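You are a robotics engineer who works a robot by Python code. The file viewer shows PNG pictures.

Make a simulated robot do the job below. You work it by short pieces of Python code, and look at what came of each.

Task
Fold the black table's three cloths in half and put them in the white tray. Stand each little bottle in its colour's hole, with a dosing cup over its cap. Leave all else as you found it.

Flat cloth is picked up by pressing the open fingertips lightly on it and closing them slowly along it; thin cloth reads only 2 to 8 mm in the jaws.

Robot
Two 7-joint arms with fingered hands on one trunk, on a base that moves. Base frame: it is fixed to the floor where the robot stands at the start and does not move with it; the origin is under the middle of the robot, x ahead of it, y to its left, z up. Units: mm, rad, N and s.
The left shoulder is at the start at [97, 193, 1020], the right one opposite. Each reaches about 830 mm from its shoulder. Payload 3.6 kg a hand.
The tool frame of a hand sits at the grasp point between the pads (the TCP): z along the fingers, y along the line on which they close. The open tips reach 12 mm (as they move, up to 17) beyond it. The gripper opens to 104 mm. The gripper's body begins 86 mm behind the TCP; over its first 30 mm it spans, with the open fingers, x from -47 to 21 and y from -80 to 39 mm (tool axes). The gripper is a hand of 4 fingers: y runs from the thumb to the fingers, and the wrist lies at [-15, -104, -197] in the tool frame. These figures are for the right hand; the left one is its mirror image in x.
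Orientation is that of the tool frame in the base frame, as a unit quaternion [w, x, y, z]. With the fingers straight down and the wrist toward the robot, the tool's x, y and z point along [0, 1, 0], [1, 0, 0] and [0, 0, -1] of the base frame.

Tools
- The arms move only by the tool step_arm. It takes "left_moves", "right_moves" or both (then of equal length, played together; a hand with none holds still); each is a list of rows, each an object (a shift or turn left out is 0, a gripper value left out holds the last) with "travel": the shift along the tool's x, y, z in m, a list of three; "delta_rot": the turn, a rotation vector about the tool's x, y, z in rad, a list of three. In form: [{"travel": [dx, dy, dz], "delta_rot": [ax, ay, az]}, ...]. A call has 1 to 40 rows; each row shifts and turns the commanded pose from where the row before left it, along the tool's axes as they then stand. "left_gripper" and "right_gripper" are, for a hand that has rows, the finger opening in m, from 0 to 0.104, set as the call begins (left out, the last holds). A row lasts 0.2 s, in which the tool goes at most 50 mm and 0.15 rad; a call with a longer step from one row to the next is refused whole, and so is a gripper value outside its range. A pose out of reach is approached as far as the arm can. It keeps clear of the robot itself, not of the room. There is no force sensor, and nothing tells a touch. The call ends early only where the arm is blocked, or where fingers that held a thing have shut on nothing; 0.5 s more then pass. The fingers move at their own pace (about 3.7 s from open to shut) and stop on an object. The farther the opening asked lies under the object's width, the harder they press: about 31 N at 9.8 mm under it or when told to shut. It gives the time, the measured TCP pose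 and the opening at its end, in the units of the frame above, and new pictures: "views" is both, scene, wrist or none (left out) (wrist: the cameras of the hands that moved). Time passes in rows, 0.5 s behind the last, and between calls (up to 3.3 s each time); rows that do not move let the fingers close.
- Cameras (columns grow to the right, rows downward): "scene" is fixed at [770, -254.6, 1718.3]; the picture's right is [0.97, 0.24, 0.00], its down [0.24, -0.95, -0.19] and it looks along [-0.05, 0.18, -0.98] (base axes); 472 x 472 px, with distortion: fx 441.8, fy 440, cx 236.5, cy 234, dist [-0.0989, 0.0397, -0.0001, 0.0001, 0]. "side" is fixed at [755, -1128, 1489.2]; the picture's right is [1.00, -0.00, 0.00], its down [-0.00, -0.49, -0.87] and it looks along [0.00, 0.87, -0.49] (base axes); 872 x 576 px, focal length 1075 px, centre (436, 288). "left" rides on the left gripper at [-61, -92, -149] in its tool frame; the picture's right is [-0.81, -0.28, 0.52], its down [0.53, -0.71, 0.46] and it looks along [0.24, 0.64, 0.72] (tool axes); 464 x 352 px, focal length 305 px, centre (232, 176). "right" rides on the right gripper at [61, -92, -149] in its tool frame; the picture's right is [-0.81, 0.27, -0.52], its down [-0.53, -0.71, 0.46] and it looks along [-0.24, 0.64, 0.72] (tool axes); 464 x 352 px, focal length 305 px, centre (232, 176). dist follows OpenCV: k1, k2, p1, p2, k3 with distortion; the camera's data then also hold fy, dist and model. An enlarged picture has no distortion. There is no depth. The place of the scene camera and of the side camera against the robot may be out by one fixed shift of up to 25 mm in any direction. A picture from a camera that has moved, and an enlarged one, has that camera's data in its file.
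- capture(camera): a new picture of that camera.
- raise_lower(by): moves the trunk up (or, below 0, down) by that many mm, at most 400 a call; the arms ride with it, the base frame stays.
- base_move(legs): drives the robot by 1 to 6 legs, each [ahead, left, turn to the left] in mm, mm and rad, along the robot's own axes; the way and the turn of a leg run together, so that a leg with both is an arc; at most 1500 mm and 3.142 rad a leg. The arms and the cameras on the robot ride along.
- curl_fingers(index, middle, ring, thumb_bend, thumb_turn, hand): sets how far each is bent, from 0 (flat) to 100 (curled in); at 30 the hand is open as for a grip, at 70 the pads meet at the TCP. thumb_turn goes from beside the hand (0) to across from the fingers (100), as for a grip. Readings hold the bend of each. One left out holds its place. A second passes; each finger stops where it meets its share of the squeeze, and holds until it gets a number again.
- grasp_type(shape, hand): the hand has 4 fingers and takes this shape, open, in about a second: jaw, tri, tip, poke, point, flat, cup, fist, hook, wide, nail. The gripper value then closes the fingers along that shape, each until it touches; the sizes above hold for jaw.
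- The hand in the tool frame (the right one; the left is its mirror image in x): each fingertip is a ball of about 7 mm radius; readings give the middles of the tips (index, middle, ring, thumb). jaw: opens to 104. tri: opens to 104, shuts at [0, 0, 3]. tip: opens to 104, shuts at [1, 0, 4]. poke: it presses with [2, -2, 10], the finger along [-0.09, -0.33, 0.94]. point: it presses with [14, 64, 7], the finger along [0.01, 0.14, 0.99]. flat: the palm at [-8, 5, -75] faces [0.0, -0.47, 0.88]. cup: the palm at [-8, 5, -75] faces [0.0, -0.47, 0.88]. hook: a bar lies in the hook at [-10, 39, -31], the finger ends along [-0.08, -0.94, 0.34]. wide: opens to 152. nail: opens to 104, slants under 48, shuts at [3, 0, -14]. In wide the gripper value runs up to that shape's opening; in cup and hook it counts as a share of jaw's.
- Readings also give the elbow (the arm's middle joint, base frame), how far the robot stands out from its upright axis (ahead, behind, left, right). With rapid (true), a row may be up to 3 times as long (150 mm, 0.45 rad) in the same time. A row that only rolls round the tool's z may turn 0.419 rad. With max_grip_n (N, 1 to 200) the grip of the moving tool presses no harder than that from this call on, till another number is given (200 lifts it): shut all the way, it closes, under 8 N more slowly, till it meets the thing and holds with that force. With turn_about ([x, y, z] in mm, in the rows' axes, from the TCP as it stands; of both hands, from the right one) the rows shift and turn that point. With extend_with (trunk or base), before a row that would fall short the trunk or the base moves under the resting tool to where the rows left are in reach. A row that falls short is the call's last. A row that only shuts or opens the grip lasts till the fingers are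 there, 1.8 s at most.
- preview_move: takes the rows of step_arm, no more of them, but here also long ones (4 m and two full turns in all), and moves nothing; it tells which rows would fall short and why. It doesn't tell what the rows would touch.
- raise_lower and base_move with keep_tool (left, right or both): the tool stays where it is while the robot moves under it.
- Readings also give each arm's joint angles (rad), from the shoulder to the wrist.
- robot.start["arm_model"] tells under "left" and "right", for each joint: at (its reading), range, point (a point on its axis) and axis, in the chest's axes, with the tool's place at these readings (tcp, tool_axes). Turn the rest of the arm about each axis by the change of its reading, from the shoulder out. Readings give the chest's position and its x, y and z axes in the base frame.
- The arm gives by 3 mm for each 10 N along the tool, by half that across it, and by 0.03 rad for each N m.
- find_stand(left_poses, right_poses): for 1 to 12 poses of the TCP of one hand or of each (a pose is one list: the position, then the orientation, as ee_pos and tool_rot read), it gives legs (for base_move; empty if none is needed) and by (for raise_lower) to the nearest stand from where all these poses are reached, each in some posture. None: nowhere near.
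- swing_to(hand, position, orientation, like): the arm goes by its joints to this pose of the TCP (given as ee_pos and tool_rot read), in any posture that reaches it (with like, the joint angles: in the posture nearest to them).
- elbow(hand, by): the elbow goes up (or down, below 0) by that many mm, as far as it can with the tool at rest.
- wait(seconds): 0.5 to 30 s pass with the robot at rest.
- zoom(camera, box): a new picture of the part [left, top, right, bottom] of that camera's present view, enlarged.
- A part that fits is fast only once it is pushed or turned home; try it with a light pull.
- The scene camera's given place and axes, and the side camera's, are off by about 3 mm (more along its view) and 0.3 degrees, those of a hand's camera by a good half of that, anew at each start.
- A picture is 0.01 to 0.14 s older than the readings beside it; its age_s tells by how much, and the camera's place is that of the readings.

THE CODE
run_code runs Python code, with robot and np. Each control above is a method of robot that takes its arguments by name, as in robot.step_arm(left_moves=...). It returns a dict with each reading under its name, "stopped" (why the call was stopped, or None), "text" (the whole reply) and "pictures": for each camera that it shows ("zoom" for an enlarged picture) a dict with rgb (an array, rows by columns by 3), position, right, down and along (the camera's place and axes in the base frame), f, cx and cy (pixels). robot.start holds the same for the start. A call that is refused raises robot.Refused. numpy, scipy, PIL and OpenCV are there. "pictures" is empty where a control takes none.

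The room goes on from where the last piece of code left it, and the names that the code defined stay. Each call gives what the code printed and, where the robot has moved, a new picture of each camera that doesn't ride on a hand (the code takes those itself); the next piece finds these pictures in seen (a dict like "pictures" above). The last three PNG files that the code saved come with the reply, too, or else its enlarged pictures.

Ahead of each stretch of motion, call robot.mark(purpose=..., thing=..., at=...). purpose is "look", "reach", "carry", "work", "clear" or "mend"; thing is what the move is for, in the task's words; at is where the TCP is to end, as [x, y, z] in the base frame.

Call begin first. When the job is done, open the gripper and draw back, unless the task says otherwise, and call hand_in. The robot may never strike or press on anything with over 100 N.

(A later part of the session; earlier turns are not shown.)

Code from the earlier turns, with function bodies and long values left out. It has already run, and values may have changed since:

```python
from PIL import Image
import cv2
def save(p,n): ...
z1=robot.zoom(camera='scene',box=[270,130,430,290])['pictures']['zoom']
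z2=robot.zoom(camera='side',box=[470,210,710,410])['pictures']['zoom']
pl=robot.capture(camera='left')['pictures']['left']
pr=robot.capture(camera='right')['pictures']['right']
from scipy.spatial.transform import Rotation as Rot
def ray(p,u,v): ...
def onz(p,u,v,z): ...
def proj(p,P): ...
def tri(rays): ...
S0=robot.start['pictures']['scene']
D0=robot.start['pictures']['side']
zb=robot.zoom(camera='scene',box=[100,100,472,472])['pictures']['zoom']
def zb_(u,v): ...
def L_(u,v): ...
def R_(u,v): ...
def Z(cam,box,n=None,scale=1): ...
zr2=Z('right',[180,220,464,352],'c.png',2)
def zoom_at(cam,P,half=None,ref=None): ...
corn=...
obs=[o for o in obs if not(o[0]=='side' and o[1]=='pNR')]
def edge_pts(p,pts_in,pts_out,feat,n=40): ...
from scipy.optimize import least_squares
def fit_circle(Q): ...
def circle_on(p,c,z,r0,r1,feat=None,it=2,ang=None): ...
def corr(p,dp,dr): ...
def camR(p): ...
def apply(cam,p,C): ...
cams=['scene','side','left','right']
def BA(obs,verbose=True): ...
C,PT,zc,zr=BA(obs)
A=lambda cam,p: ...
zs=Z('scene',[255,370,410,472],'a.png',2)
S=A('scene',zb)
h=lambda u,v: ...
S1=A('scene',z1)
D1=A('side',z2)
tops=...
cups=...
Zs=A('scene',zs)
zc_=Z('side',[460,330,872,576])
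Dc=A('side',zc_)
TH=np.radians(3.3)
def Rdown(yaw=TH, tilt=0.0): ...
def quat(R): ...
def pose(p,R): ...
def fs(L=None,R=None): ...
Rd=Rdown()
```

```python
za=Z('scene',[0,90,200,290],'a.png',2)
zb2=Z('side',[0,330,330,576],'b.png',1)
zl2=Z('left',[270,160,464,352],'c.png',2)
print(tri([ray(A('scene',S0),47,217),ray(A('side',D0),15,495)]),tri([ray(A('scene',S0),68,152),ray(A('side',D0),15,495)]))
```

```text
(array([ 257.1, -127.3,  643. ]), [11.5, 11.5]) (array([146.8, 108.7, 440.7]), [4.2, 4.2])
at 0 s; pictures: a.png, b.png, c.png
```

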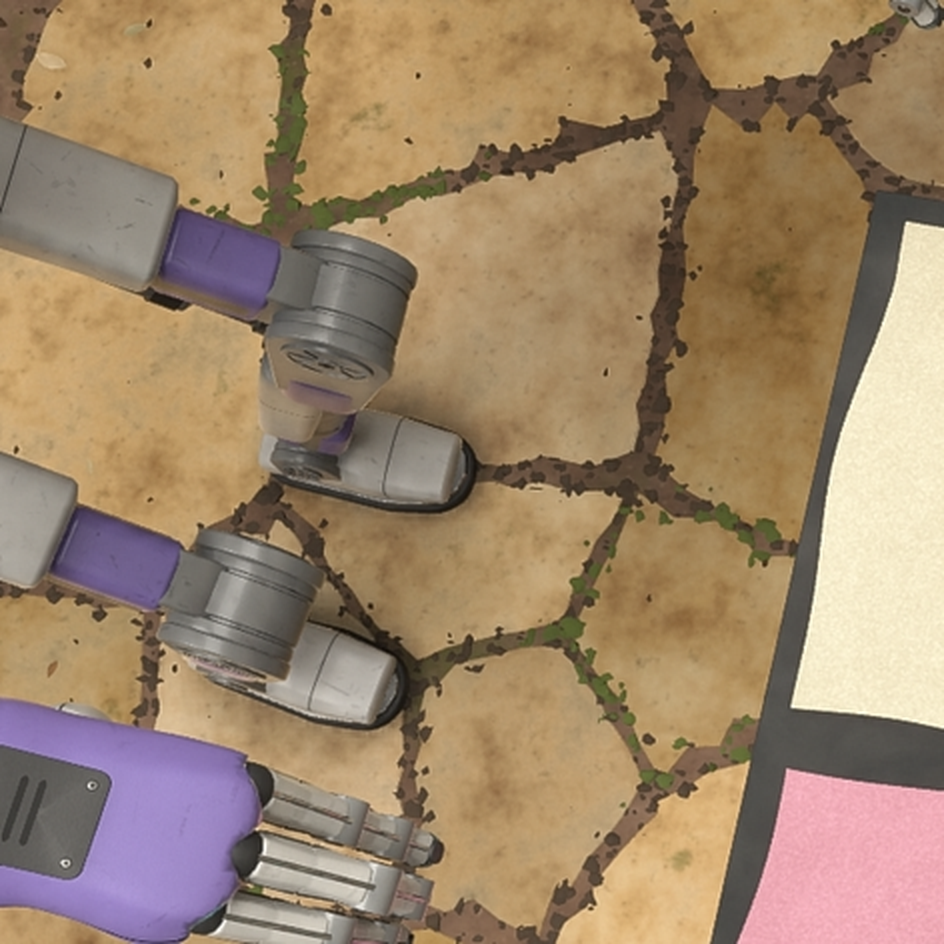

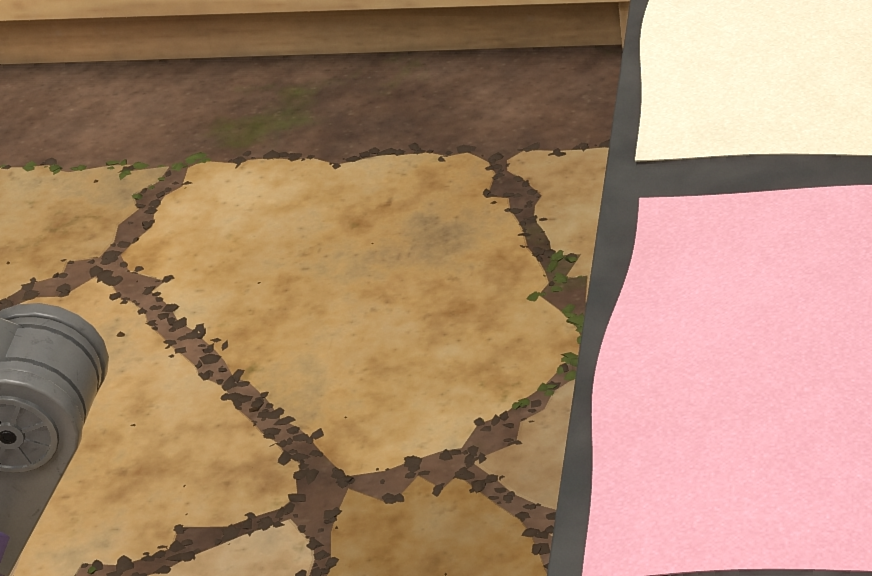

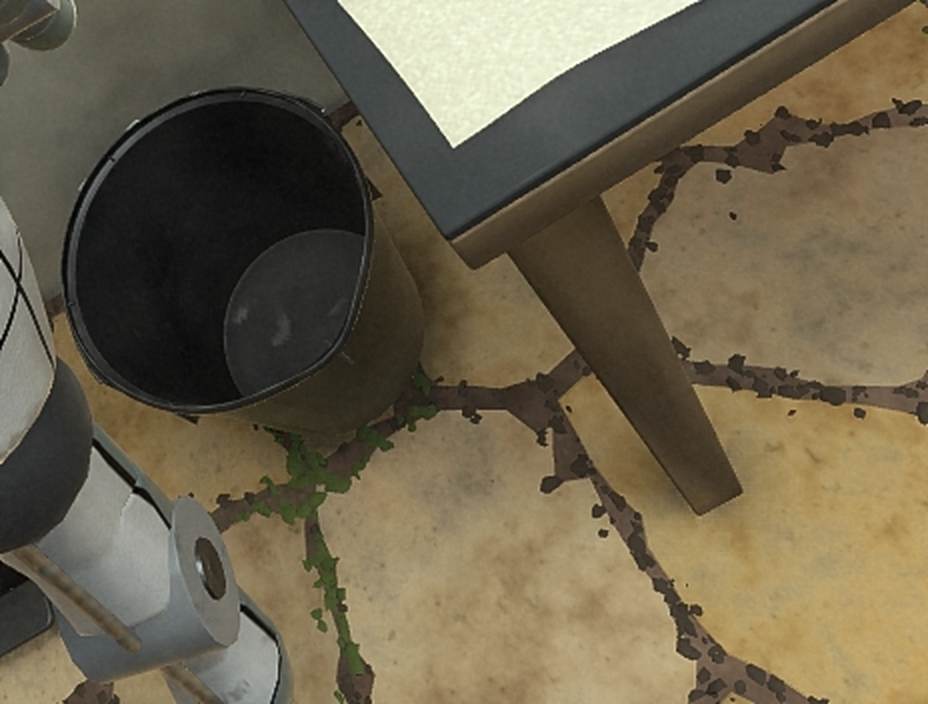

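```python
print('right legs foot', onz(A('right',zr2),45,348,0), onz(A('right',zr2),90,300,0),'left leg', onz(A('left',zl2),360,252,0))
AM=robot.start['arm_model']
def fk_chest(hand,q):
    m=AM[hand]; R=np.eye(3); t=np.zeros(3); pts=[];axs=[]
    for i in range(7):
        p=np.array(m['point'][i]); a=np.array(m['axis'][i]); a=a/np.linalg.norm(a)
        pts.append(R@p+t); axs.append(R@a)
        Ri=Rot.from_rotvec(a*(q[i]-m['at'][i])).as_matrix()
        t=R@(p-Ri@p)+t; R=R@Ri
    T=np.array(m['tool_axes']).T
    return R@np.array(m['tcp'])+t, R@T, np.array(pts),np.array(axs)
CH0=np.array([82.4,0,1032.4]); bow=np.arctan2(0.5987,0.801)
def chest_of(stand):
    Rz=Rot.from_euler('z',stand[2]).as_matrix()
    return Rz@CH0+np.array([stand[0],stand[1],0]), Rz@Rot.from_euler('y',bow).as_matrix()
def ik(hand,p,R,stand,q0=None,chest=None,marg=0.06):
    c,Rc=chest or chest_of(stand); pc=Rc.T@(np.array(p)-c); Rt=Rc.T@R
    rg=np.array(AM[hand]['range']); lo,hi=rg[:,0]+marg,rg[:,1]-marg; lo[3]=0.25
    q0=np.clip(np.array(AM[hand]['at'] if q0 is None else q0),lo+1e-3,hi-1e-3)
    def f(q):
        a,b,_,_=fk_chest(hand,q)
        return np.r_[a-pc,Rot.from_matrix(b@Rt.T).as_rotvec()*300,(q-q0)*0.8]
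    s=least_squares(f,q0,bounds=(lo,hi),max_nfev=60)
    el=Rc@fk_chest(hand,s.x)[2][3]+c
    return s.x,float(np.linalg.norm(s.fun[:6])),el
def show(hand,ps,stand,R=None):
    q=None
    for p in ps:
        RR=R if R is not None else Rd
        if len(p)==2: p,RR=p
        q,e,el=ik(hand,p,RR,stand,q)
        print(hand,np.array(p,float),'err %.1f'%e,'q',' '.join('%.2f'%x for x in q),'el',el)
for st in ([330,-570,TH],[380,-570,TH]):
    print(st)
    show('left',[[730,-460,790],[730,-460,950],[960,-445,950],[1050,-440,800]],st)
    show('right',[[741,-660,790],[741,-660,950],[972,-645,950],[1062,-640,800]],st)
```

```text
right legs foot [ 601.2 -725.5    0. ] [ 739.3 -804.6    0. ] left leg [606.  106.9   0. ]
[330, -570, np.float64(0.05759586531581287)]
left [ 730. -460.  790.] err 28.6 q 2.09 0.72 -1.59 2.45 0.85 -1.69 1.70 el [ 658.7 -174.7  990.1]
left [ 730. -460.  950.] err 2.0 q 2.48 0.74 -1.27 2.45 1.42 -1.81 1.65 el [ 643.4 -168.  1093.6]
left [ 960. -445.  950.] err 0.0 q 2.40 0.56 -1.43 1.60 1.18 -1.47 1.03 el [ 682.5 -214.7 1075.7]
left [1050. -440.  800.] err 0.0 q 2.15 0.39 -1.54 1.18 1.02 -1.12 0.90 el [ 710.  -261.9 1002.8]
right [ 741. -660.  790.] err 37.1 q 2.37 0.80 -1.87 2.45 -2.22 1.46 -1.41 el [ 686.2 -947.5 1049.9]
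right [ 741. -660.  950.] err 9.0 q 2.79 0.88 -1.59 2.45 -1.64 1.56 -1.57 el [ 637.8 -966.7 1141.6]
right [ 972. -645.  950.] err 0.0 q 2.60 0.62 -1.71 1.62 -1.81 1.29 -2.10 el [ 700.4 -899.9 1118. ]
right [1062. -640.  800.] err 0.0 q 2.29 0.44 -1.80 1.20 -1.94 0.97 -2.20 el [ 739.3 -845.7 1037.9]
[380, -570, np.float64(0.05759586531581287)]
left [ 730. -460.  790.] err 66.4 q 2.33 0.58 -1.81 2.45 1.01 -1.63 1.91 el [ 733.6 -209.1 1046.5]
left [ 730. -460.  950.] err 33.1 q 2.91 0.72 -1.59 2.45 1.67 -1.57 1.72 el [ 651.4 -177.1 1182.4]
left [ 960. -445.  950.] err 0.0 q 2.69 0.64 -1.78 1.83 1.36 -1.31 1.23 el [ 696.4 -193.9 1138.4]
left [1050. -440.  800.] err 0.0 q 2.38 0.50 -1.90 1.48 1.13 -1.01 1.19 el [ 744.5 -231.4 1058.9]
right [ 741. -660.  790.] err 74.9 q 2.61 0.60 -2.09 2.45 -2.08 1.35 -1.21 el [ 753.7 -897.4 1112.6]
right [ 741. -660.  950.] err 39.7 q 2.91 0.81 -1.59 2.45 -1.46 1.58 -1.51 el [ 682.6 -952.  1171. ]
right [ 972. -645.  950.] err 0.0 q 2.69 0.69 -1.77 1.84 -1.79 1.31 -1.95 el [ 731.4 -920.6 1133.3]
right [1062. -640.  800.] err 0.0 q 2.37 0.54 -1.89 1.50 -2.01 1.01 -1.99 el [ 776.1 -877.9 1056.3]
at 0 s; pictures: none, as the robot has not moved
```

```python
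from matplotlib.path import Path as MP
```

```text
Traceback (most recent call last):
  File "code12", line 2, in <module>
    from matplotlib.path import Path as MP
ModuleNotFoundError: No module named 'matplotlib'
at 0 s; pictures: none, as the robot has not moved
```

```python
st0=robot.start
def Rq(q): return Rot.from_quat([q[1],q[2],q[3],q[0]]).as_matrix()
CAMT={}
for hd,pp in (('left',pl),('right',pr)):
    R=Rq(st0[hd+'_tool_rot']); CAMT[hd]=(R.T@(pp['position']-np.array(st0[hd+'_ee_pos'])),R.T@camR(pp))
def camat(hd,p,R):
    o,M=CAMT[hd]; M=R@M
    return dict(position=np.array(p)+R@o,right=M[:,0],down=M[:,1],along=M[:,2],f=305.,cx=232.,cy=176.)
occ=np.array([(464,131),(410,120),(365,104),(310,95),(295,107),(283,120),(265,127),(232,155),(235,172),(255,186),(262,190),(237,245),(236,262),(172,345),(172,352),(464,352)],np.float32)
def vis_r(c,P):
    u,v=proj(c,P); ok=0<u<464 and 0<v<352 and cv2.pointPolygonTest(occ,(float(u),float(v)),False)<0
    return '(%d,%d)%s'%(u,v,'' if ok else 'X')
T=[[907,-569,1089],[869,-709,1189],[831,-848,1289],[1120,-690,812],[920,-700,812],[610,-760,780],[700,-950,1000]]
for yaw,tilt in [(-0.3,0.45),(-0.5,0.45),(-0.6,0.3),(-0.8,0.3),(-0.8,0.45),(-1.0,0.3)]:
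    R=Rdown(yaw,tilt); p=[470,-245,1000]; c=camat('right',p,R); q,e,el=ik('right',p,R,[0,0,0])
    print(yaw,tilt,[vis_r(c,P) for P in T],round(e,1),el)
```

```text
-0.3 0.45 ['(328,101)X', '(410,103)', '(491,104)X', '(260,164)X', '(285,206)X', '(348,325)X', '(445,248)X'] 27.1 [ 237.9 -470.  1062.5]
-0.5 0.45 ['(289,69)', '(365,68)', '(434,67)', '(222,134)', '(250,175)X', '(315,280)X', '(394,202)X'] 18.5 [ 258.5 -448.3 1105.4]
-0.6 0.3 ['(296,18)', '(379,15)', '(457,12)', '(224,87)', '(252,131)', '(315,236)X', '(399,158)X'] 0.0 [ 253.7 -444.9 1122.5]
-0.8 0.3 ['(251,-19)X', '(334,-25)X', '(406,-31)X', '(178,55)', '(214,102)', '(286,201)X', '(357,118)X'] 19.4 [ 262.9 -426.9 1147.9]
-0.8 0.45 ['(227,19)', '(301,16)', '(363,12)', '(157,90)', '(193,133)', '(268,227)X', '(330,145)X'] 35.7 [ 265.3 -425.6 1147.3]
-1.0 0.3 ['(201,-62)X', '(287,-71)X', '(357,-78)X', '(125,23)', '(172,74)', '(255,170)X', '(316,81)'] 46.5 [ 281.1 -406.  1159.5]
at 0 s; pictures: none, as the robot has not moved
```

```python
from scipy.interpolate import CubicSpline,BSpline
from scipy.spatial.transform import Slerp
last=dict(st0); CMD={h_:(np.array(st0[h_+'_ee_pos'],float),Rq(st0[h_+'_tool_rot'])) for h_ in('left','right')}
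def meas(h_): return np.array(last[h_+'_ee_pos'],float),Rq(last[h_+'_tool_rot'])
def sync():
    for h_ in CMD: CMD[h_]=meas(h_)
def upd(r):
    for k,v in r.items():
        if k!='pictures': last[k]=v
    return r
def curve(p0,R0,wps,rnd=25,n=400):
    """dense path through waypoints (p,R), corners rounded by rnd mm"""
    P=[np.array(p0,float)]+[np.array(w[0],float) for w in wps]; Rs=[R0]+[w[1] for w in wps]
    d=[max(np.linalg.norm(P[i+1]-P[i]),250*Rot.from_matrix(Rs[i].T@Rs[i+1]).magnitude(),1e-3) for i in range(len(P)-1)]
    return P,Rs,np.array(d)
def sample(P,Rs,d,ss,rnd):
    s=np.r_[0,np.cumsum(d)]; P=np.array(P); sl=Slerp(s,Rot.from_matrix(np.array(Rs))); out=[]
    lin=lambda x:np.array([np.interp(x,s,P[:,k]) for k in range(3)])
    for x in ss:
        x=min(max(x,0),s[-1]); p=lin(x)
        for i in range(1,len(s)-1):
            r=min(rnd,d[i-1]/2,d[i]/2)
            if abs(x-s[i])<r:
                t=(x-s[i]+r)/(2*r); p=(1-t)**2*lin(s[i]-r)+2*t*(1-t)*P[i]+t*t*lin(s[i]+r)
        out.append((p,sl(x).as_matrix()))
    return out
def timing(L,v,v0,v1,acc):
    ss=[0.]; 
    while ss[-1]<L:
        x=ss[-1]; ss.append(x+min(v,np.sqrt(v0*v0+2*acc*x),np.sqrt(v1*v1+2*acc*max(L-x-v1,0))))
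    ss=np.array(ss); return (ss*L/ss[-1])[1:]
def to_rows(p,R,poses):
    rows=[]
    for p2,R2 in poses:
        rows.append({'travel':[float(x) for x in R.T@(p2-p)/1000],'delta_rot':[float(x) for x in Rot.from_matrix(R.T@R2).as_rotvec()]}); p,R=p2,R2
    return rows
def plan(L=None,R=None,v=32,v0=10,v1=6,acc=8,rnd=30,hold=0,pre=0):
    hs={k:w for k,w in(('left',L),('right',R)) if w is not None}
    cv_={k:curve(*CMD[k],w) for k,w in hs.items()}
    ds=[c[2] for c in cv_.values()]
    if len({len(d) for d in ds})==1: dd=np.max(ds,0); cv_={k:(c[0],c[1],dd) for k,c in cv_.items()}
    Lm=max(c[2].sum() for c in cv_.values()); ss=timing(Lm,v,v0,v1,acc)
    out={}
    for k,c in cv_.items():
        ps=sample(*c,ss*c[2].sum()/Lm,rnd); out[k]=[CMD[k]]*pre+ps+[ps[-1]]*hold
    return out
def rep(r,hs=('left','right')):
    print('t',r.get('clock'),'stopped',r['stopped'])
    for k in hs:
        p,R=meas(k); print(' ',k,p,'err',p-CMD[k][0],'rot',np.round(Rot.from_matrix(R@CMD[k][1].T).as_rotvec()*1000),'open',last[k+'_opening'],'el',last[k+'_elbow'])
def run(pl_,gl=None,gr=None,views=None,quiet=False,**kw):
    for k,ps in pl_.items(): kw[k+'_moves']=to_rows(*CMD[k],ps)
    if gl is not None: kw['left_gripper']=gl/1000
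    if gr is not None: kw['right_gripper']=gr/1000
    if views: kw['views']=views
    r=upd(robot.step_arm(**kw))
    for k,ps in pl_.items(): CMD[k]=ps[-1]
    if not quiet or r['stopped']: rep(r,list(pl_))
    if r['stopped']: print(r['text'])
    return r
def prev(pl_):
    print(robot.preview_move(**{k+'_moves':to_rows(*CMD[k],ps) for k,ps in pl_.items()})['text'])
P_=plan(L=[([505,92,895],Rdown(0))],R=[([495,-215,995],Rdown(-0.58,0.36))])
print(len(P_['left'])); prev(P_)
robot.mark(purpose='look',thing='shelf beside the white tray',at=[495,-215,995])
r=run(P_,gl=50,gr=50,views='wrist'); print(r['text'])
pr2=robot.capture(camera='right')['pictures']['right']; pl2=robot.capture(camera='left')['pictures']['left']
Image.fromarray(np.hstack([pl2['rgb'],pr2['rgb']])).resize((1856,704),Image.LANCZOS).save('a.png')
```

```text
8
every row is in reach
left fingertips at the last pose, as now bent (base frame): [[563.0, 86.0, 892.0], [564.0, 103.0, 891.0], [565.0, 119.0, 895.0], [446.0, 92.0, 893.0]]
right fingertips at the last pose, as now bent (base frame): [[545.0, -240.0, 1013.0], [536.0, -255.0, 1012.0], [526.0, -269.0, 1016.0], [449.0, -185.0, 972.0]]
t 2.1 stopped None
  left [504.8  91.8 894.8] err [-0.2 -0.2 -0.2] rot [0. 3. 3.] open 49.6 el [351.0, 372.0, 989.0]
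  right [ 494.8 -215.2  995.5] err [-0.2 -0.2  0.5] rot [-0. -5. -3.] open 49.9 el [293.0, -419.0, 1113.0]
clock: 2.1
left_ee_pos: [504.8, 91.8, 894.8]
left_tool_rot: [-0.001, 0.706, 0.708, -0.001]
left_opening: 49.6
left_shape: jaw
left_bend: [51.0, 51.0, 50.0, 52.0, 100.0]
left_fingertips: [[-5.9, 32.2, 4.1], [10.4, 31.9, 3.2], [26.9, 32.7, 0.6], [0.1, -32.9, 3.6]]
left_joint angles: [2.037, 0.695, -1.114, 2.203, 1.002, -1.81, 1.293]
left_elbow: [351.0, 372.0, 989.0]
right_ee_pos: [494.8, -215.2, 995.5]
right_tool_rot: [0.159, 0.866, 0.466, 0.087]
right_opening: 49.9
right_shape: jaw
right_bend: [51.0, 51.0, 50.0, 50.0, 100.0]
right_fingertips: [[5.3, 31.9, 4.2], [-11.5, 32.0, 3.4], [-26.8, 32.5, 0.3], [-0.1, -32.7, 3.3]]
right_joint angles: [2.644, 0.899, -1.548, 2.36, -2.101, 2.014, -1.347]
right_elbow: [293.0, -419.0, 1113.0]
left joints allow a turn about the tool's z of: [4.014, -2.269]
right joints allow a turn about the tool's z of: [0.524, -1.222]
trunk travel left (down, up): [-248.0, 288.0]
robot x, y, heading: [-1.9, 0.1, 0.002]
stands out: [570.0, 290.0, 440.0, 480.0]
chest position: [80.3, 0.1, 1033.3]
chest axes: [[0.8005, 0.0, -0.5993], [0.0, 1.0, -0.0001], [0.5993, 0.0001, 0.8005]]
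at 2 s; pictures: scene, side, a.png
```

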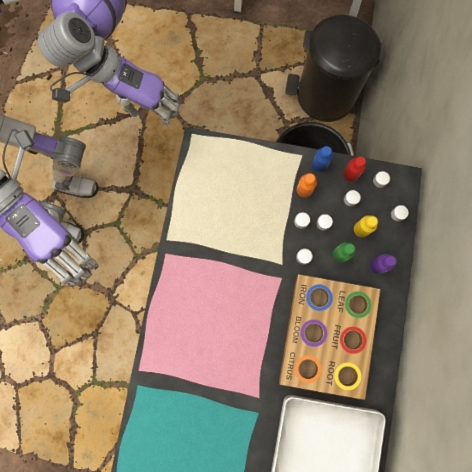

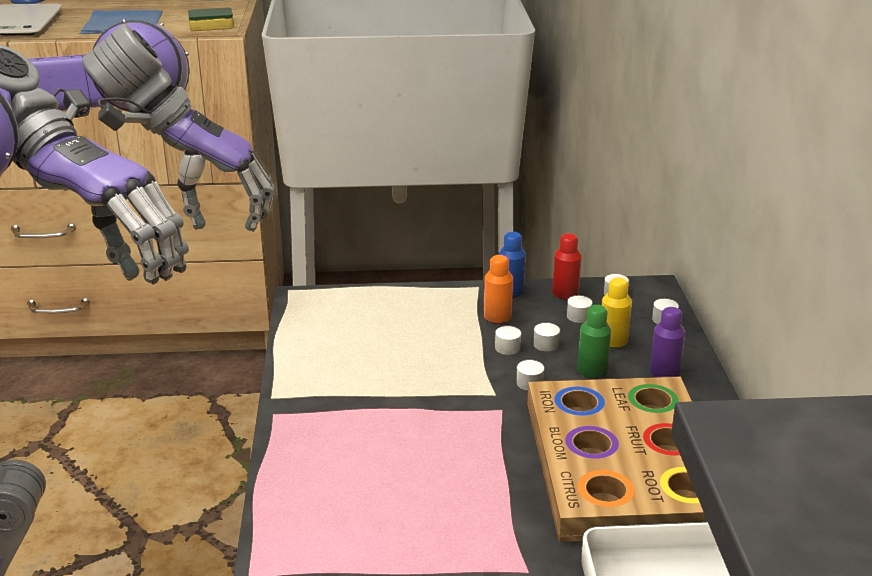

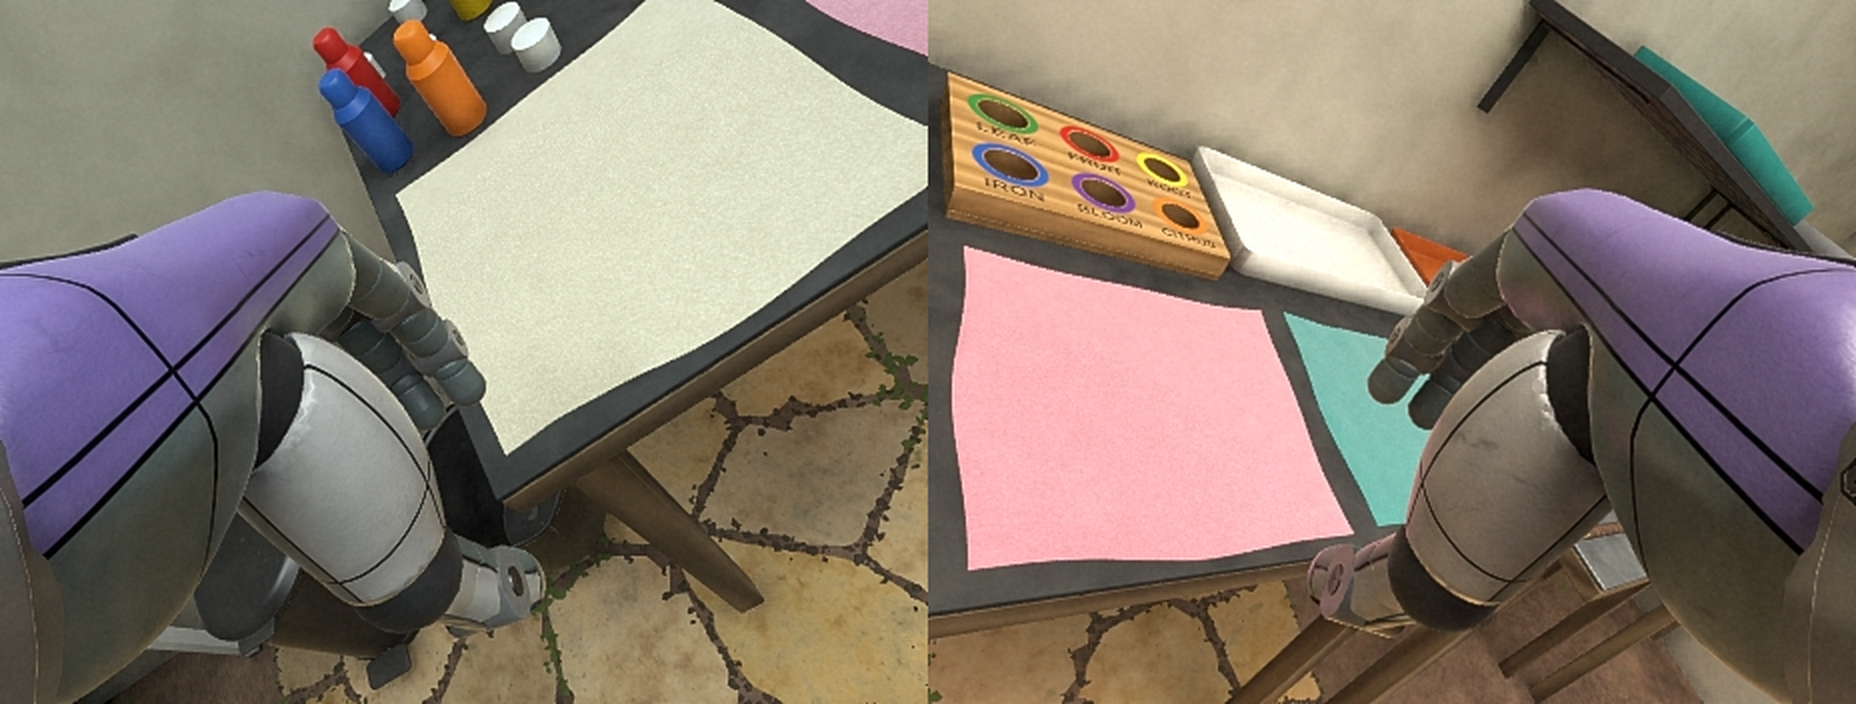

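```python
zr3=Z('right',[264,0,464,152],'a.png',2)
zr4=Z('right',[120,50,290,179],'b.png',2)
zd=Z('side',[640,380,872,533],'c.png',1)
def find_corner(cam,n,ref,P):
    p=zoom_at(cam,P,ref=ref); g=cv2.GaussianBlur(p['rgb'].max(2).astype(np.float32),(0,0),1.0)
    u,v=proj(A(cam,p),P); m=(g>125).astype(np.uint8)
    cen={'c':[700,0,780],'p':[717,-278,780],'t':[730,-560,780]}[n[0]]
    c2=proj(p,np.array(P)*0.93+0.07*np.array(cen)); nl,lab=cv2.connectedComponents(m)
    ci=lab[int(np.clip(c2[1],0,m.shape[0]-1)),int(np.clip(c2[0],0,m.shape[1]-1))]
    ys,xs=np.nonzero(lab==ci); d=np.array([u,v])-c2; d/=np.linalg.norm(d)
    k=(xs-u)**2+(ys-v)**2<50**2; xs,ys=xs[k],ys[k]
    i=np.argmax(xs*d[0]+ys*d[1]); q=np.array([[[xs[i],ys[i]]]],np.float32)
    q=cv2.cornerSubPix(g,q,(9,9),(-1,-1),(3,40,0.01))[0,0]
    print(cam,n,'off px',q-np.array([u,v])); return (cam,n,p,q)
for n in('cNL','cFL'): obs.append(find_corner('left',n,pl2,PT[n]))
for n in('pNL','pFL','pFR','pNR','tFL','tNL'): obs.append(find_corner('right',n,pr2,PT[n]))
def find_ring(cam,k,ref):
    p=zoom_at(cam,PT['r_'+k],ref=ref,half=50); pa=A(cam,p)
    cc,r,res,E=circle_on(pa,PT['r_'+k],zr,23.5,30.5,it=3); print(cam,k,cc-PT['r_'+k],round(r,2),round(res,2))
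    return (cam,'r_'+k,p,proj(pa,cc))
for k in('blue','green','purple','red','yellow'): obs.append(find_ring('right',k,pr2))
C,PT,zc,zr=BA(obs)
```

```text
left cNL off px [-0.8  1.6]
left cFL off px [-0.6  0.7]
right pNL off px [-4.5  2.8]
right pFL off px [-2.6  2.4]
right pFR off px [-0.9  0.8]
right pNR off px [-0.5  3.4]
right tFL off px [ 0. -1.]
right tNL off px [-0.2  3.4]
right blue [-1.6  0.6  0. ] 26.93 0.03
right green [-2.   0.5 -0. ] 26.93 0.06
right purple [-1.6  0.8 -0. ] 26.96 0.05
right red [-1.9  0.7  0. ] 26.94 0.06
right yellow [-1.9  0.9  0. ] 26.99 0.08
cost 8.320788546001257 shift [ 6.5  4.2 -8.7] zc 779.8172969134848 1.4910739501113655 zr 809.0785643137227 1.4567185132982716
scene [ 5.   3.  -8.9] [-4.9  6.2 -4.9]
side [ 8.4  5.7 -8.8] [ 1.6 -1.  -1.3]
left [-1.6 -0.5  1.4] [-0.  -1.2  0.3]
right [0.2 0.7 0.5] [-0.1 -0.2 -0.4]
cFL [826.5 127.4 780. ] [1.3 1.4 1.6]
cFR [ 836.2 -122.5  779.7] [1.1 1.1 1.5]
cNL [573.6 120.  779.7] [0.9 1.2 1.5]
cNR [ 583.5 -129.3  780.3] [0.6 0.9 1.5]
pFL [ 841.7 -150.5  779.8] [1.1 1.  1.5]
pFR [ 851.4 -400.3  779.5] [1.  1.3 1.5]
pNL [ 589.1 -157.6  779.6] [0.6 0.8 1.5]
pNR [ 598.8 -407.1  779.7] [0.5 1.2 1.6]
r_blue [ 922.6 -174.6  809.1] [1.3 1.1 1.5]
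r_green [1002.6 -170.2  809.1] [1.5 1.2 1.5]
r_purple [ 926.6 -246.6  809.1] [1.3 1.2 1.5]
r_red [1006.6 -242.2  809.1] [1.5 1.2 1.5]
r_yellow [1010.5 -314.   809. ] [1.5 1.3 1.5]
tFL [ 857.1 -428.5  780.3] [1.1 1.4 1.6]
tNL [ 604.6 -435.3  779.7] [0.5 1.3 1.6]
at 2 s; pictures: a.png, b.png, c.png
```

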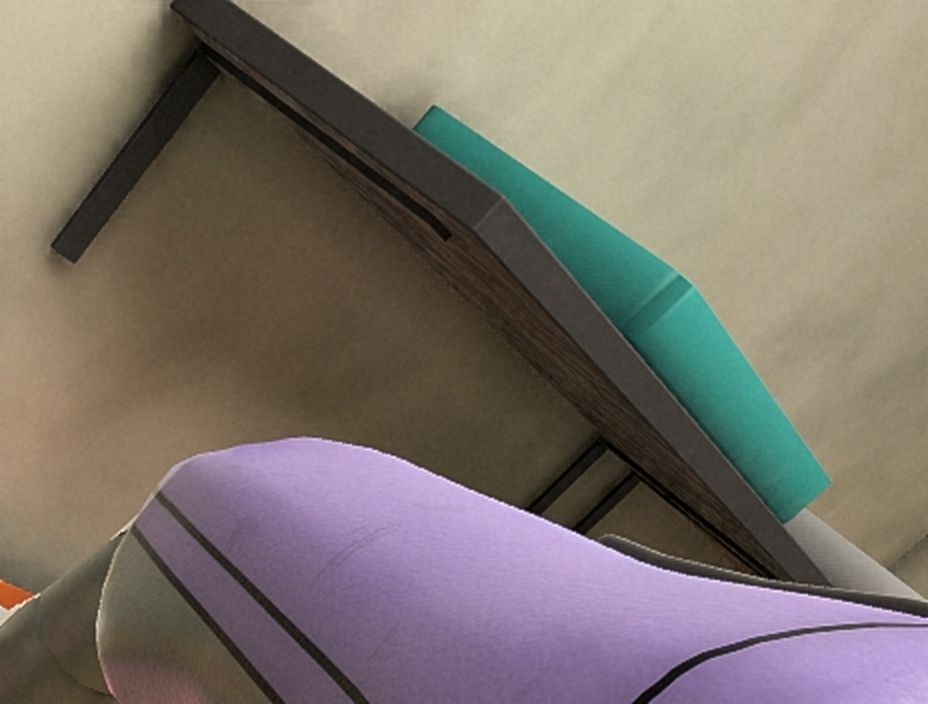

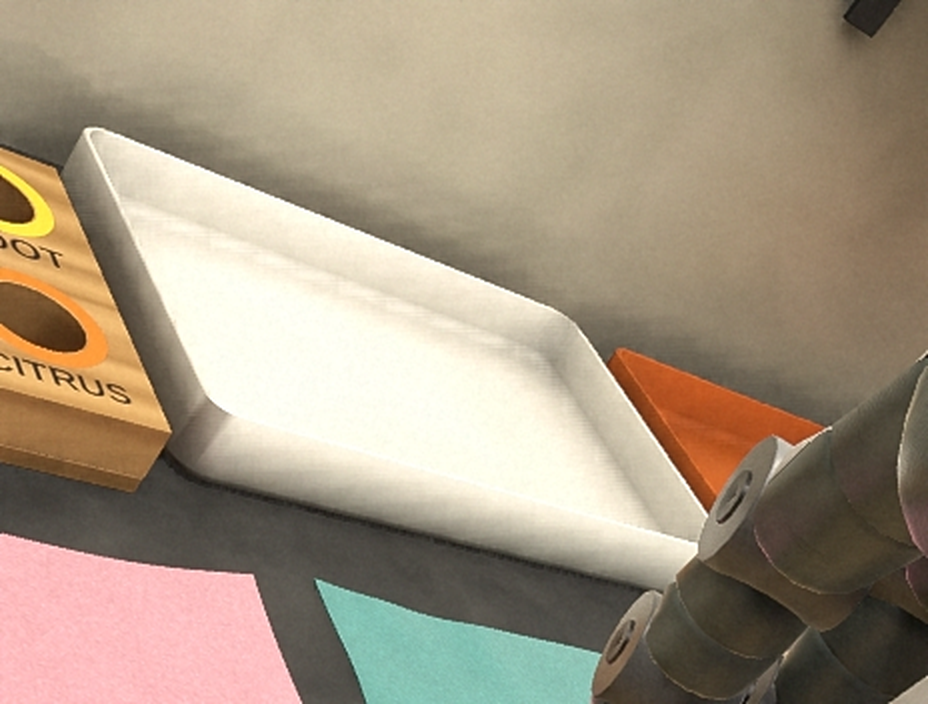

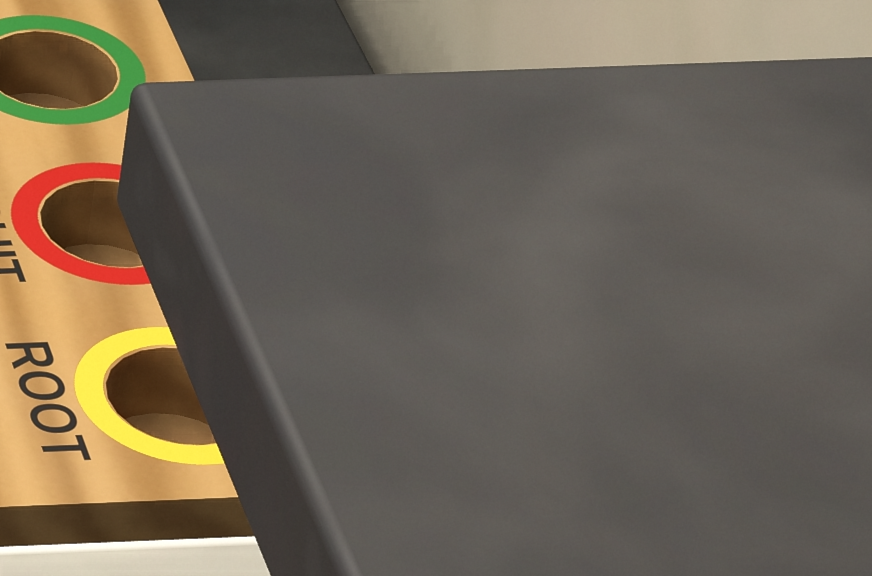

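```python
R3=A('right',zr3);R4=A('right',zr4);Dd=A('side',zd);Zs=A('scene',zs)
print('shelf top corner',tri([ray(R3,*h(502,196)),ray(Dd,134,84)]),'bottom',tri([ray(R3,*h(476,232)),ray(Dd,118,198)]))
print('tray NL',tri([ray(R4,*h(216,403)),ray(Zs,*h(190,446))]),'FL',tri([ray(R4,*h(88,128)),ray(Zs,*h(772,556))]))
for n,px in [('far wall a',(130,139)),('far wall b',(540,303)),('FR',(570,318)),('right wall a',(590,345)),('right wall b',(705,512)),('near a',(245,416)),('near b',(690,544))]:
    print(n,onz(R4,*h(*px),813))
for n,px in [('near',(172,480)),('near',(105,940)),('left',(230,440)),('left',(730,538)),('far',(781,600)),('far',(745,940))]:
    print(n,onz(Zs,*h(*px),813))
print('orange tray',onz(R4,*h(620,348),813))
R2=A('right',pr2)
for px in [(1229,703),(1330,700),(1503,672),(1535,700)]: print('leg',onz(R2,*h(px[0]-928,px[1]),0))
```

```text
shelf top corner (array([ 881.8, -695.9, 1177.6]), [0.2, 0.2]) bottom (array([ 881. , -698. , 1160.4]), [0.2, 0.2])
tray NL (array([ 902.8, -382.5,  813.6]), [1.4, 1.4]) FL (array([1094.1, -372.1,  812.9]), [0.2, 0.2])
far wall a [1100.8 -393.8  813. ]
far wall b [1114.2 -643.9  813. ]
FR [1111.4 -665.   813. ]
right wall a [1087.5 -667.9  813. ]
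right wall b [ 949.4 -675.8  813. ]
near a [ 901.9 -393.5  813. ]
near b [ 914.1 -643.4  813. ]
near [ 898.8 -395.6  813. ]
near [ 908.2 -536.3  813. ]
left [ 914.6 -378.8  813. ]
left [1079.9 -369.7  813. ]
far [1099.4 -384.5  813. ]
far [1106.  -487.6  813. ]
orange tray [1100.1 -697.9  813. ]
leg [ 719.5 -730.9    0. ]
leg [ 679.1 -947.4    0. ]
leg [  632.4 -1496.1     0. ]
leg [  548.8 -1565.5     0. ]
at 2 s; pictures: none, as the robot has not moved
```

```python
TRAY=np.array([1007.5,-523.,0]); TY=np.radians(3.1)
def uv(c,u,v,z,yaw): return np.array([c[0]+u*np.cos(yaw)-v*np.sin(yaw),c[1]+u*np.sin(yaw)+v*np.cos(yaw),z])
def shelf_d(P):
    P=np.atleast_2d(P); q=P-np.array([881,-696,0]); u=q[:,0]*np.cos(TH)+q[:,1]*np.sin(TH); v=-q[:,0]*np.sin(TH)+q[:,1]*np.cos(TH)
    return np.sqrt(np.maximum(-u,0)**2+np.maximum(v,0)**2+np.maximum(1160-P[:,2],0)**2).min()
def clear_r(p,R,el):
    w=p+R@np.array([-15,-104,-197.]); return shelf_d(np.vstack([np.linspace(w,el,15),np.linspace(w,p,8)]))
cen={'c':np.mean([PT[k] for k in('cNL','cFL','cNR','cFR')],0),'p':np.mean([PT[k] for k in('pNL','pFL','pNR','pFR')],0)}
cen['t']=(PT['tNL']+PT['tFL'])/2+np.array([4.9,-124.8,0]); print(cen)
for st in ([290,-500,0],[290,-560,0],[300,-460,0],[320,-440,-0.1],[280,-480,0.1]):
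    print('stand',st)
    for nm,c,u,z,tl in [('teal',cen['t'],0,790,0),('teal up',cen['t'],0,920,0),('pink',cen['p'],0,790,0),('pink up',cen['p'],0,920,0),('trayfar hi',TRAY,65,925,0.35),('tray near lo',TRAY,-35,795,0.3),('trayfar lo',TRAY,40,795,0)]:
        o=[]
        for hd,sg in(('left',1),('right',-1)):
            p=uv(c,u,92*sg,z,TY); R=Rdown(TY,tl); q,e,el=ik(hd,p,R,st); o.append('%s e%.0f q4 %.2f q6 %.2f'%(hd,e,q[3],q[5]))
        print('  ',nm,o,'shelf %.0f'%clear_r(p,R,el),el)
```

```text
{'c': array([704.9,  -1.1, 779.9]), 'p': array([ 720.3, -278.9,  779.6]), 't': array([ 735.8, -556.7,  780. ])}
stand [290, -500, 0]
   teal ['left e0 q4 2.37 q6 -1.95', 'right e5 q4 2.45 q6 1.49'] shelf 300 [ 565.  -946.9  971.7]
   teal up ['left e0 q4 2.31 q6 -1.95', 'right e0 q4 2.42 q6 1.69'] shelf 238 [ 580.  -940.3 1033.2]
   pink ['left e0 q4 2.45 q6 -1.04', 'right e0 q4 1.96 q6 1.83'] shelf 270 [ 696.1 -670.4  965.2]
   pink up ['left e0 q4 2.39 q6 -1.95', 'right e0 q4 1.92 q6 1.86'] shelf 206 [ 696.3 -667.7 1073.5]
   trayfar hi ['left e0 q4 1.20 q6 -1.20', 'right e0 q4 1.19 q6 1.00'] shelf 100 [ 682.1 -802.1 1021.1]
   tray near lo ['left e0 q4 1.69 q6 -1.34', 'right e0 q4 1.70 q6 1.10'] shelf 223 [ 638.9 -865.8  946.4]
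   trayfar lo ['left e0 q4 0.94 q6 -1.22', 'right e0 q4 0.91 q6 1.06'] shelf 172 [ 691.3 -765.4  986. ]
stand [290, -560, 0]
   teal ['left e3 q4 2.45 q6 -1.83', 'right e0 q4 2.43 q6 1.66'] shelf 300 [ 617.3 -956.1  954. ]
   teal up ['left e0 q4 2.41 q6 -1.95', 'right e0 q4 2.37 q6 1.78'] shelf 238 [ 632.1 -948.6 1041.3]
   pink ['left e0 q4 2.32 q6 -0.88', 'right e0 q4 1.74 q6 1.78'] shelf 268 [ 688.2 -673.   975.8]
   pink up ['left e0 q4 2.27 q6 -1.95', 'right e0 q4 1.70 q6 1.82'] shelf 213 [ 685.4 -671.2 1078.8]
   trayfar hi ['left e0 q4 1.27 q6 -1.17', 'right e0 q4 1.12 q6 1.03'] shelf 98 [ 694.5 -819.7 1027.3]
   tray near lo ['left e0 q4 1.75 q6 -1.26', 'right e0 q4 1.64 q6 1.18'] shelf 223 [ 663.7 -883.7  947.8]
   trayfar lo ['left e0 q4 1.02 q6 -1.20', 'right e0 q4 0.82 q6 1.07'] shelf 170 [ 699.1 -779.8  989.8]
stand [300, -460, 0]
   teal ['left e0 q4 2.31 q6 -1.95', 'right e14 q4 2.45 q6 1.36'] shelf 300 [ 532.8 -933.7  986.9]
   teal up ['left e0 q4 2.26 q6 -1.95', 'right e0 q4 2.45 q6 1.61'] shelf 238 [ 544.6 -929.6 1031.1]
   pink ['left e22 q4 2.45 q6 -1.16', 'right e0 q4 2.12 q6 1.87'] shelf 269 [ 705.2 -667.1  958. ]
   pink up ['left e7 q4 2.45 q6 -1.52', 'right e0 q4 2.07 q6 1.89'] shelf 197 [ 707.4 -664.2 1071.6]
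   trayfar hi ['left e0 q4 1.20 q6 -1.25', 'right e0 q4 1.27 q6 1.00'] shelf 101 [ 677.9 -794.4 1016. ]
   tray near lo ['left e0 q4 1.67 q6 -1.39', 'right e0 q4 1.76 q6 1.06'] shelf 223 [ 626.2 -854.9  947. ]
   trayfar lo ['left e0 q4 0.95 q6 -1.25', 'right e0 q4 1.03 q6 1.07'] shelf 173 [ 689.7 -761.9  982.6]
stand [320, -440, -0.1]
   teal ['left e0 q4 2.39 q6 -1.95', 'right e14 q4 2.45 q6 1.34'] shelf 300 [ 519.3 -928.2  982.7]
   teal up ['left e0 q4 2.34 q6 -1.95', 'right e0 q4 2.45 q6 1.59'] shelf 238 [ 532.2 -924.8 1030.8]
   pink ['left e54 q4 2.45 q6 -1.10', 'right e0 q4 2.15 q6 1.87'] shelf 271 [ 704.5 -667.2  956.9]
   pink up ['left e36 q4 2.45 q6 -1.89', 'right e0 q4 2.10 q6 1.87'] shelf 196 [ 706.  -665.5 1077.1]
   trayfar hi ['left e0 q4 1.41 q6 -1.38', 'right e0 q4 1.28 q6 0.99'] shelf 102 [ 674.8 -789.7 1016.2]
   tray near lo ['left e0 q4 1.82 q6 -1.52', 'right e0 q4 1.76 q6 1.05'] shelf 223 [ 620.3 -849.2  943.3]
   trayfar lo ['left e0 q4 1.21 q6 -1.36', 'right e0 q4 1.03 q6 1.06'] shelf 173 [ 687.4 -757.2  981.9]
stand [280, -480, 0.1]
   teal ['left e0 q4 2.21 q6 -1.93', 'right e14 q4 2.45 q6 1.37'] shelf 300 [ 542.9 -937.7  991. ]
   teal up ['left e0 q4 2.16 q6 -1.95', 'right e0 q4 2.45 q6 1.63'] shelf 238 [ 554.1 -932.9 1031.3]
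   pink ['left e0 q4 2.40 q6 -1.23', 'right e0 q4 2.09 q6 1.86'] shelf 269 [ 704.4 -667.4  959. ]
   pink up ['left e0 q4 2.34 q6 -1.56', 'right e0 q4 2.04 q6 1.90'] shelf 200 [ 707.2 -663.3 1066.3]
   trayfar hi ['left e0 q4 0.92 q6 -1.10', 'right e0 q4 1.26 q6 1.01'] shelf 101 [ 679.8 -797.1 1016.1]
   tray near lo ['left e0 q4 1.50 q6 -1.29', 'right e0 q4 1.75 q6 1.06'] shelf 223 [ 630.7 -859.   951.4]
   trayfar lo ['left e0 q4 0.49 q6 -1.07', 'right e0 q4 1.01 q6 1.07'] shelf 172 [ 690.9 -764.5  983.4]
at 2 s; pictures: none, as the robot has not moved
```

```python
CY=np.radians(2.25)
def drive(legs,**kw):
    r=upd(robot.base_move(legs=legs,**kw)); sync(); print('base',r['robot x, y, heading'],'stopped',r['stopped'],'t',r['clock']); return r
gp=lambda c,sg,z,u=0,yaw=CY,v=92: uv(c,u,sg*v,z,yaw)
robot.mark(purpose='reach',thing='cream cloth',at=[float(x) for x in gp(cen['c'],1,790)])
r=drive([[232,0,0]])
Rc=Rdown(CY)
P_=plan(L=[(gp(cen['c'],1,815),Rc)],R=[(gp(cen['c'],-1,815),Rc)])
prev(P_)
r=run(P_)
def hands(n='a.png'):
    a=robot.capture(camera='left')['pictures']['left']; b=robot.capture(camera='right')['pictures']['right']
    Image.fromarray(np.hstack([a['rgb'],b['rgb']])).resize((1856,704),Image.LANCZOS).save(n); return a,b
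pl3,pr3=hands()
```

```text
base [229.2, -2.4, -0.003] stopped None t 4.1
every row is in reach
left fingertips at the last pose, as now bent (base frame): [[733.0, 86.0, 811.0], [732.0, 103.0, 812.0], [733.0, 119.0, 815.0], [668.0, 90.0, 812.0]]
right fingertips at the last pose, as now bent (base frame): [[740.0, -86.0, 811.0], [741.0, -103.0, 812.0], [742.0, -119.0, 815.0], [675.0, -94.0, 812.0]]
t 6.6 stopped None
  left [701.8  90.7 815.2] err [ 0.5 -0.1  0.2] rot [-3. -0.  0.] open 49.6 el [566.0, 381.0, 943.0]
  right [708.7 -93.1 814.9] err [ 0.2 -0.1 -0.1] rot [-1. -4.  0.] open 49.9 el [564.0, -398.0, 1034.0]
at 7 s; pictures: scene, side, a.png
```

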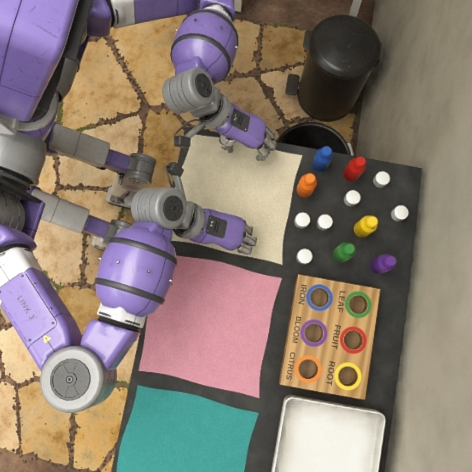

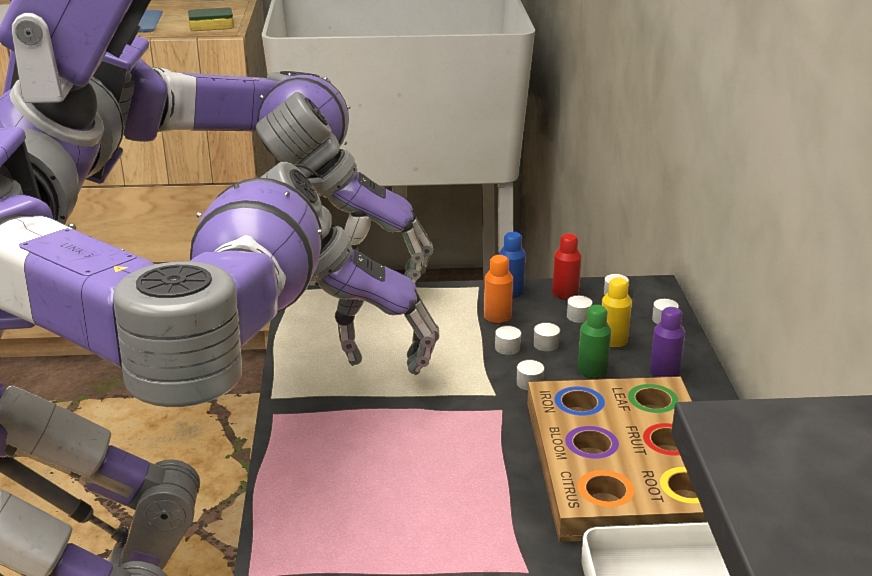

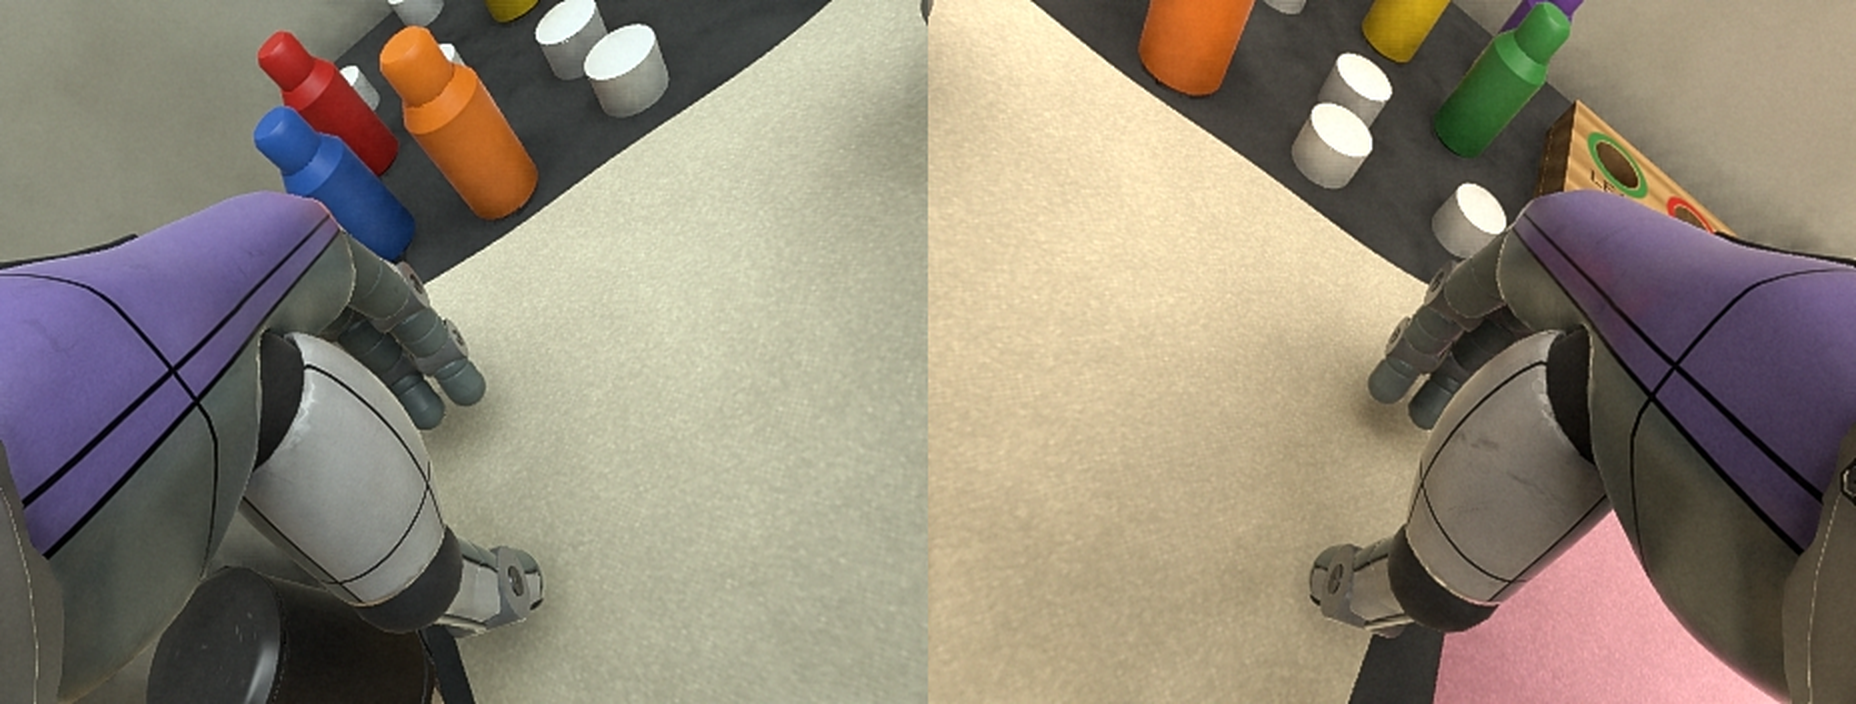

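```python
CUP={'A':[855.7,-22,801.2],'B':[903,-14.5,801.2],'C':[876.3,-97,801.2],'D':[950.6,51.7,801.2],'E':[1006,109.4,801.2],'F':[1058.5,44.4,801.2]}
tiles=[]
def find_cup(cam,k,ref,half=None,z=None,show=True):
    P=np.array(PT.get('k_'+k,CUP[k])); p=zoom_at(cam,P,ref=ref,half=half); pa=A(cam,p)
    # the top is the brightest face: fit its outline
    g=cv2.GaussianBlur(p['rgb'].astype(np.float32).min(2),(0,0),0.8); u,v=proj(pa,P); top=g[int(v),int(u)]
    f=np.clip(g,top-45,top-5)
    cc,r,res,E=circle_on(pa,P,P[2],11.5,17.5,feat=f,it=3); print(cam,k,cc-P,round(r,2),round(res,2))
    im=p['rgb'].copy()
    for e in E: cv2.circle(im,(int(round(e[0])),int(round(e[1]))),1,(255,0,0),-1)
    tiles.append(cv2.resize(im,(300,int(300*im.shape[0]/im.shape[1])))[:190] ); 
    return (cam,'k_'+k,p,proj(pa,cc))
o2=[]
for k in 'ABCDEF': o2.append(find_cup('scene',k,S0))
for k in 'ABCD': o2.append(find_cup('side',k,D0))
for k in 'AB': o2.append(find_cup('left',k,pl3))
for k in 'ABC': o2.append(find_cup('right',k,pr3))
o2.append(find_ring('right','green',pr3))
def sheet(n='a.png',w=5):
    T=tiles+[np.zeros_like(tiles[0])]*(-len(tiles)%w)
    Image.fromarray(np.vstack([np.hstack(T[i:i+w]) for i in range(0,len(T),w)])).save(n); tiles.clear()
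sheet()
C,PT,zc,zr=BA(obs+o2)
```

```text
scene A [-0.1  0.3  0. ] 14.83 0.02
scene B [-0.1  0.2  0. ] 14.85 0.03
scene C [ 0.2 -0.   0. ] 14.84 0.03
scene D [0.3 0.5 0. ] 14.84 0.04
scene E [0.1 0.9 0. ] 14.86 0.05
scene F [-0.3 -0.3  0. ] 14.86 0.04
side A [ 0.1 -0.7  0. ] 14.95 0.04
side B [ 0.1 -0.8  0. ] 14.97 0.04
side C [ 0.2 -1.   0. ] 14.96 0.04
side D [ 0.4 -0.4  0. ] 14.93 0.05
left A [-0.5  0.9  0. ] 15.03 0.04
left B [-0.5  0.6  0. ] 15.05 0.03
right A [-0.8  0.3  0. ] 15.01 0.04
right B [-0.7  0.1  0. ] 15.03 0.03
right C [-0.6  0.1  0. ] 15.01 0.03
right green [ 0.9 -0.8 -0. ] 27.11 0.05
cost 8.878067618995976 shift [ 6.1  5.2 -9.2] zc 780.7031093115106 1.105611067213782 zr 810.0072926117892 1.0217893164643845
scene [ 4.5  3.3 -9.6] [-5.1  6.2 -4.8]
side [ 8.1  7.4 -9.2] [ 1.6 -1.3 -1. ]
left [-1.3 -0.7  1.1] [ 0.4 -1.6  0.6]
right [0.3 0.5 0.6] [ 0.3 -0.  -0.3]
cFL [825.9 126.9 780.8] [1.1 0.9 1.2]
cFR [ 835.6 -122.5  780.6] [0.8 0.9 1.1]
cNL [573.4 119.6 780.4] [0.8 0.9 1.2]
cNR [ 583.4 -129.3  781.2] [0.6 0.8 1.2]
k_A [855.2 -21.6 801.3] [1.  0.8 1.1]
k_B [902.5 -14.4 801.5] [1.1 0.8 1.1]
k_C [876.1 -96.9 801.3] [0.9 0.9 1.1]
k_D [950.3  52.  801.5] [1.2 1.1 1.4]
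k_E [1010.8  118.3  780.8] [1.3 1.1 0.5]
k_F [1051.6   37.8  820.3] [1.3 1.1 0.5]
pFL [ 841.2 -150.5  780.7] [0.8 0.9 1.1]
pFR [ 850.9 -399.9  780.5] [0.6 1.2 1.1]
pNL [ 589.1 -157.6  780.4] [0.5 0.8 1.2]
pNR [ 598.8 -406.7  780.6] [0.5 1.1 1.2]
r_blue [ 921.9 -174.6  810. ] [0.8 1.  1. ]
r_green [1001.8 -170.2  810. ] [1. 1. 1.]
r_purple [ 925.9 -246.4  810. ] [0.8 1.1 1. ]
r_red [1005.8 -242.   810. ] [0.9 1.1 1. ]
r_yellow [1009.7 -313.7  810. ] [0.9 1.2 1. ]
tFL [ 856.6 -428.   781.2] [0.7 1.3 1.2]
tNL [ 604.5 -434.8  780.5] [0.5 1.1 1.2]
at 7 s; pictures: a.png
```

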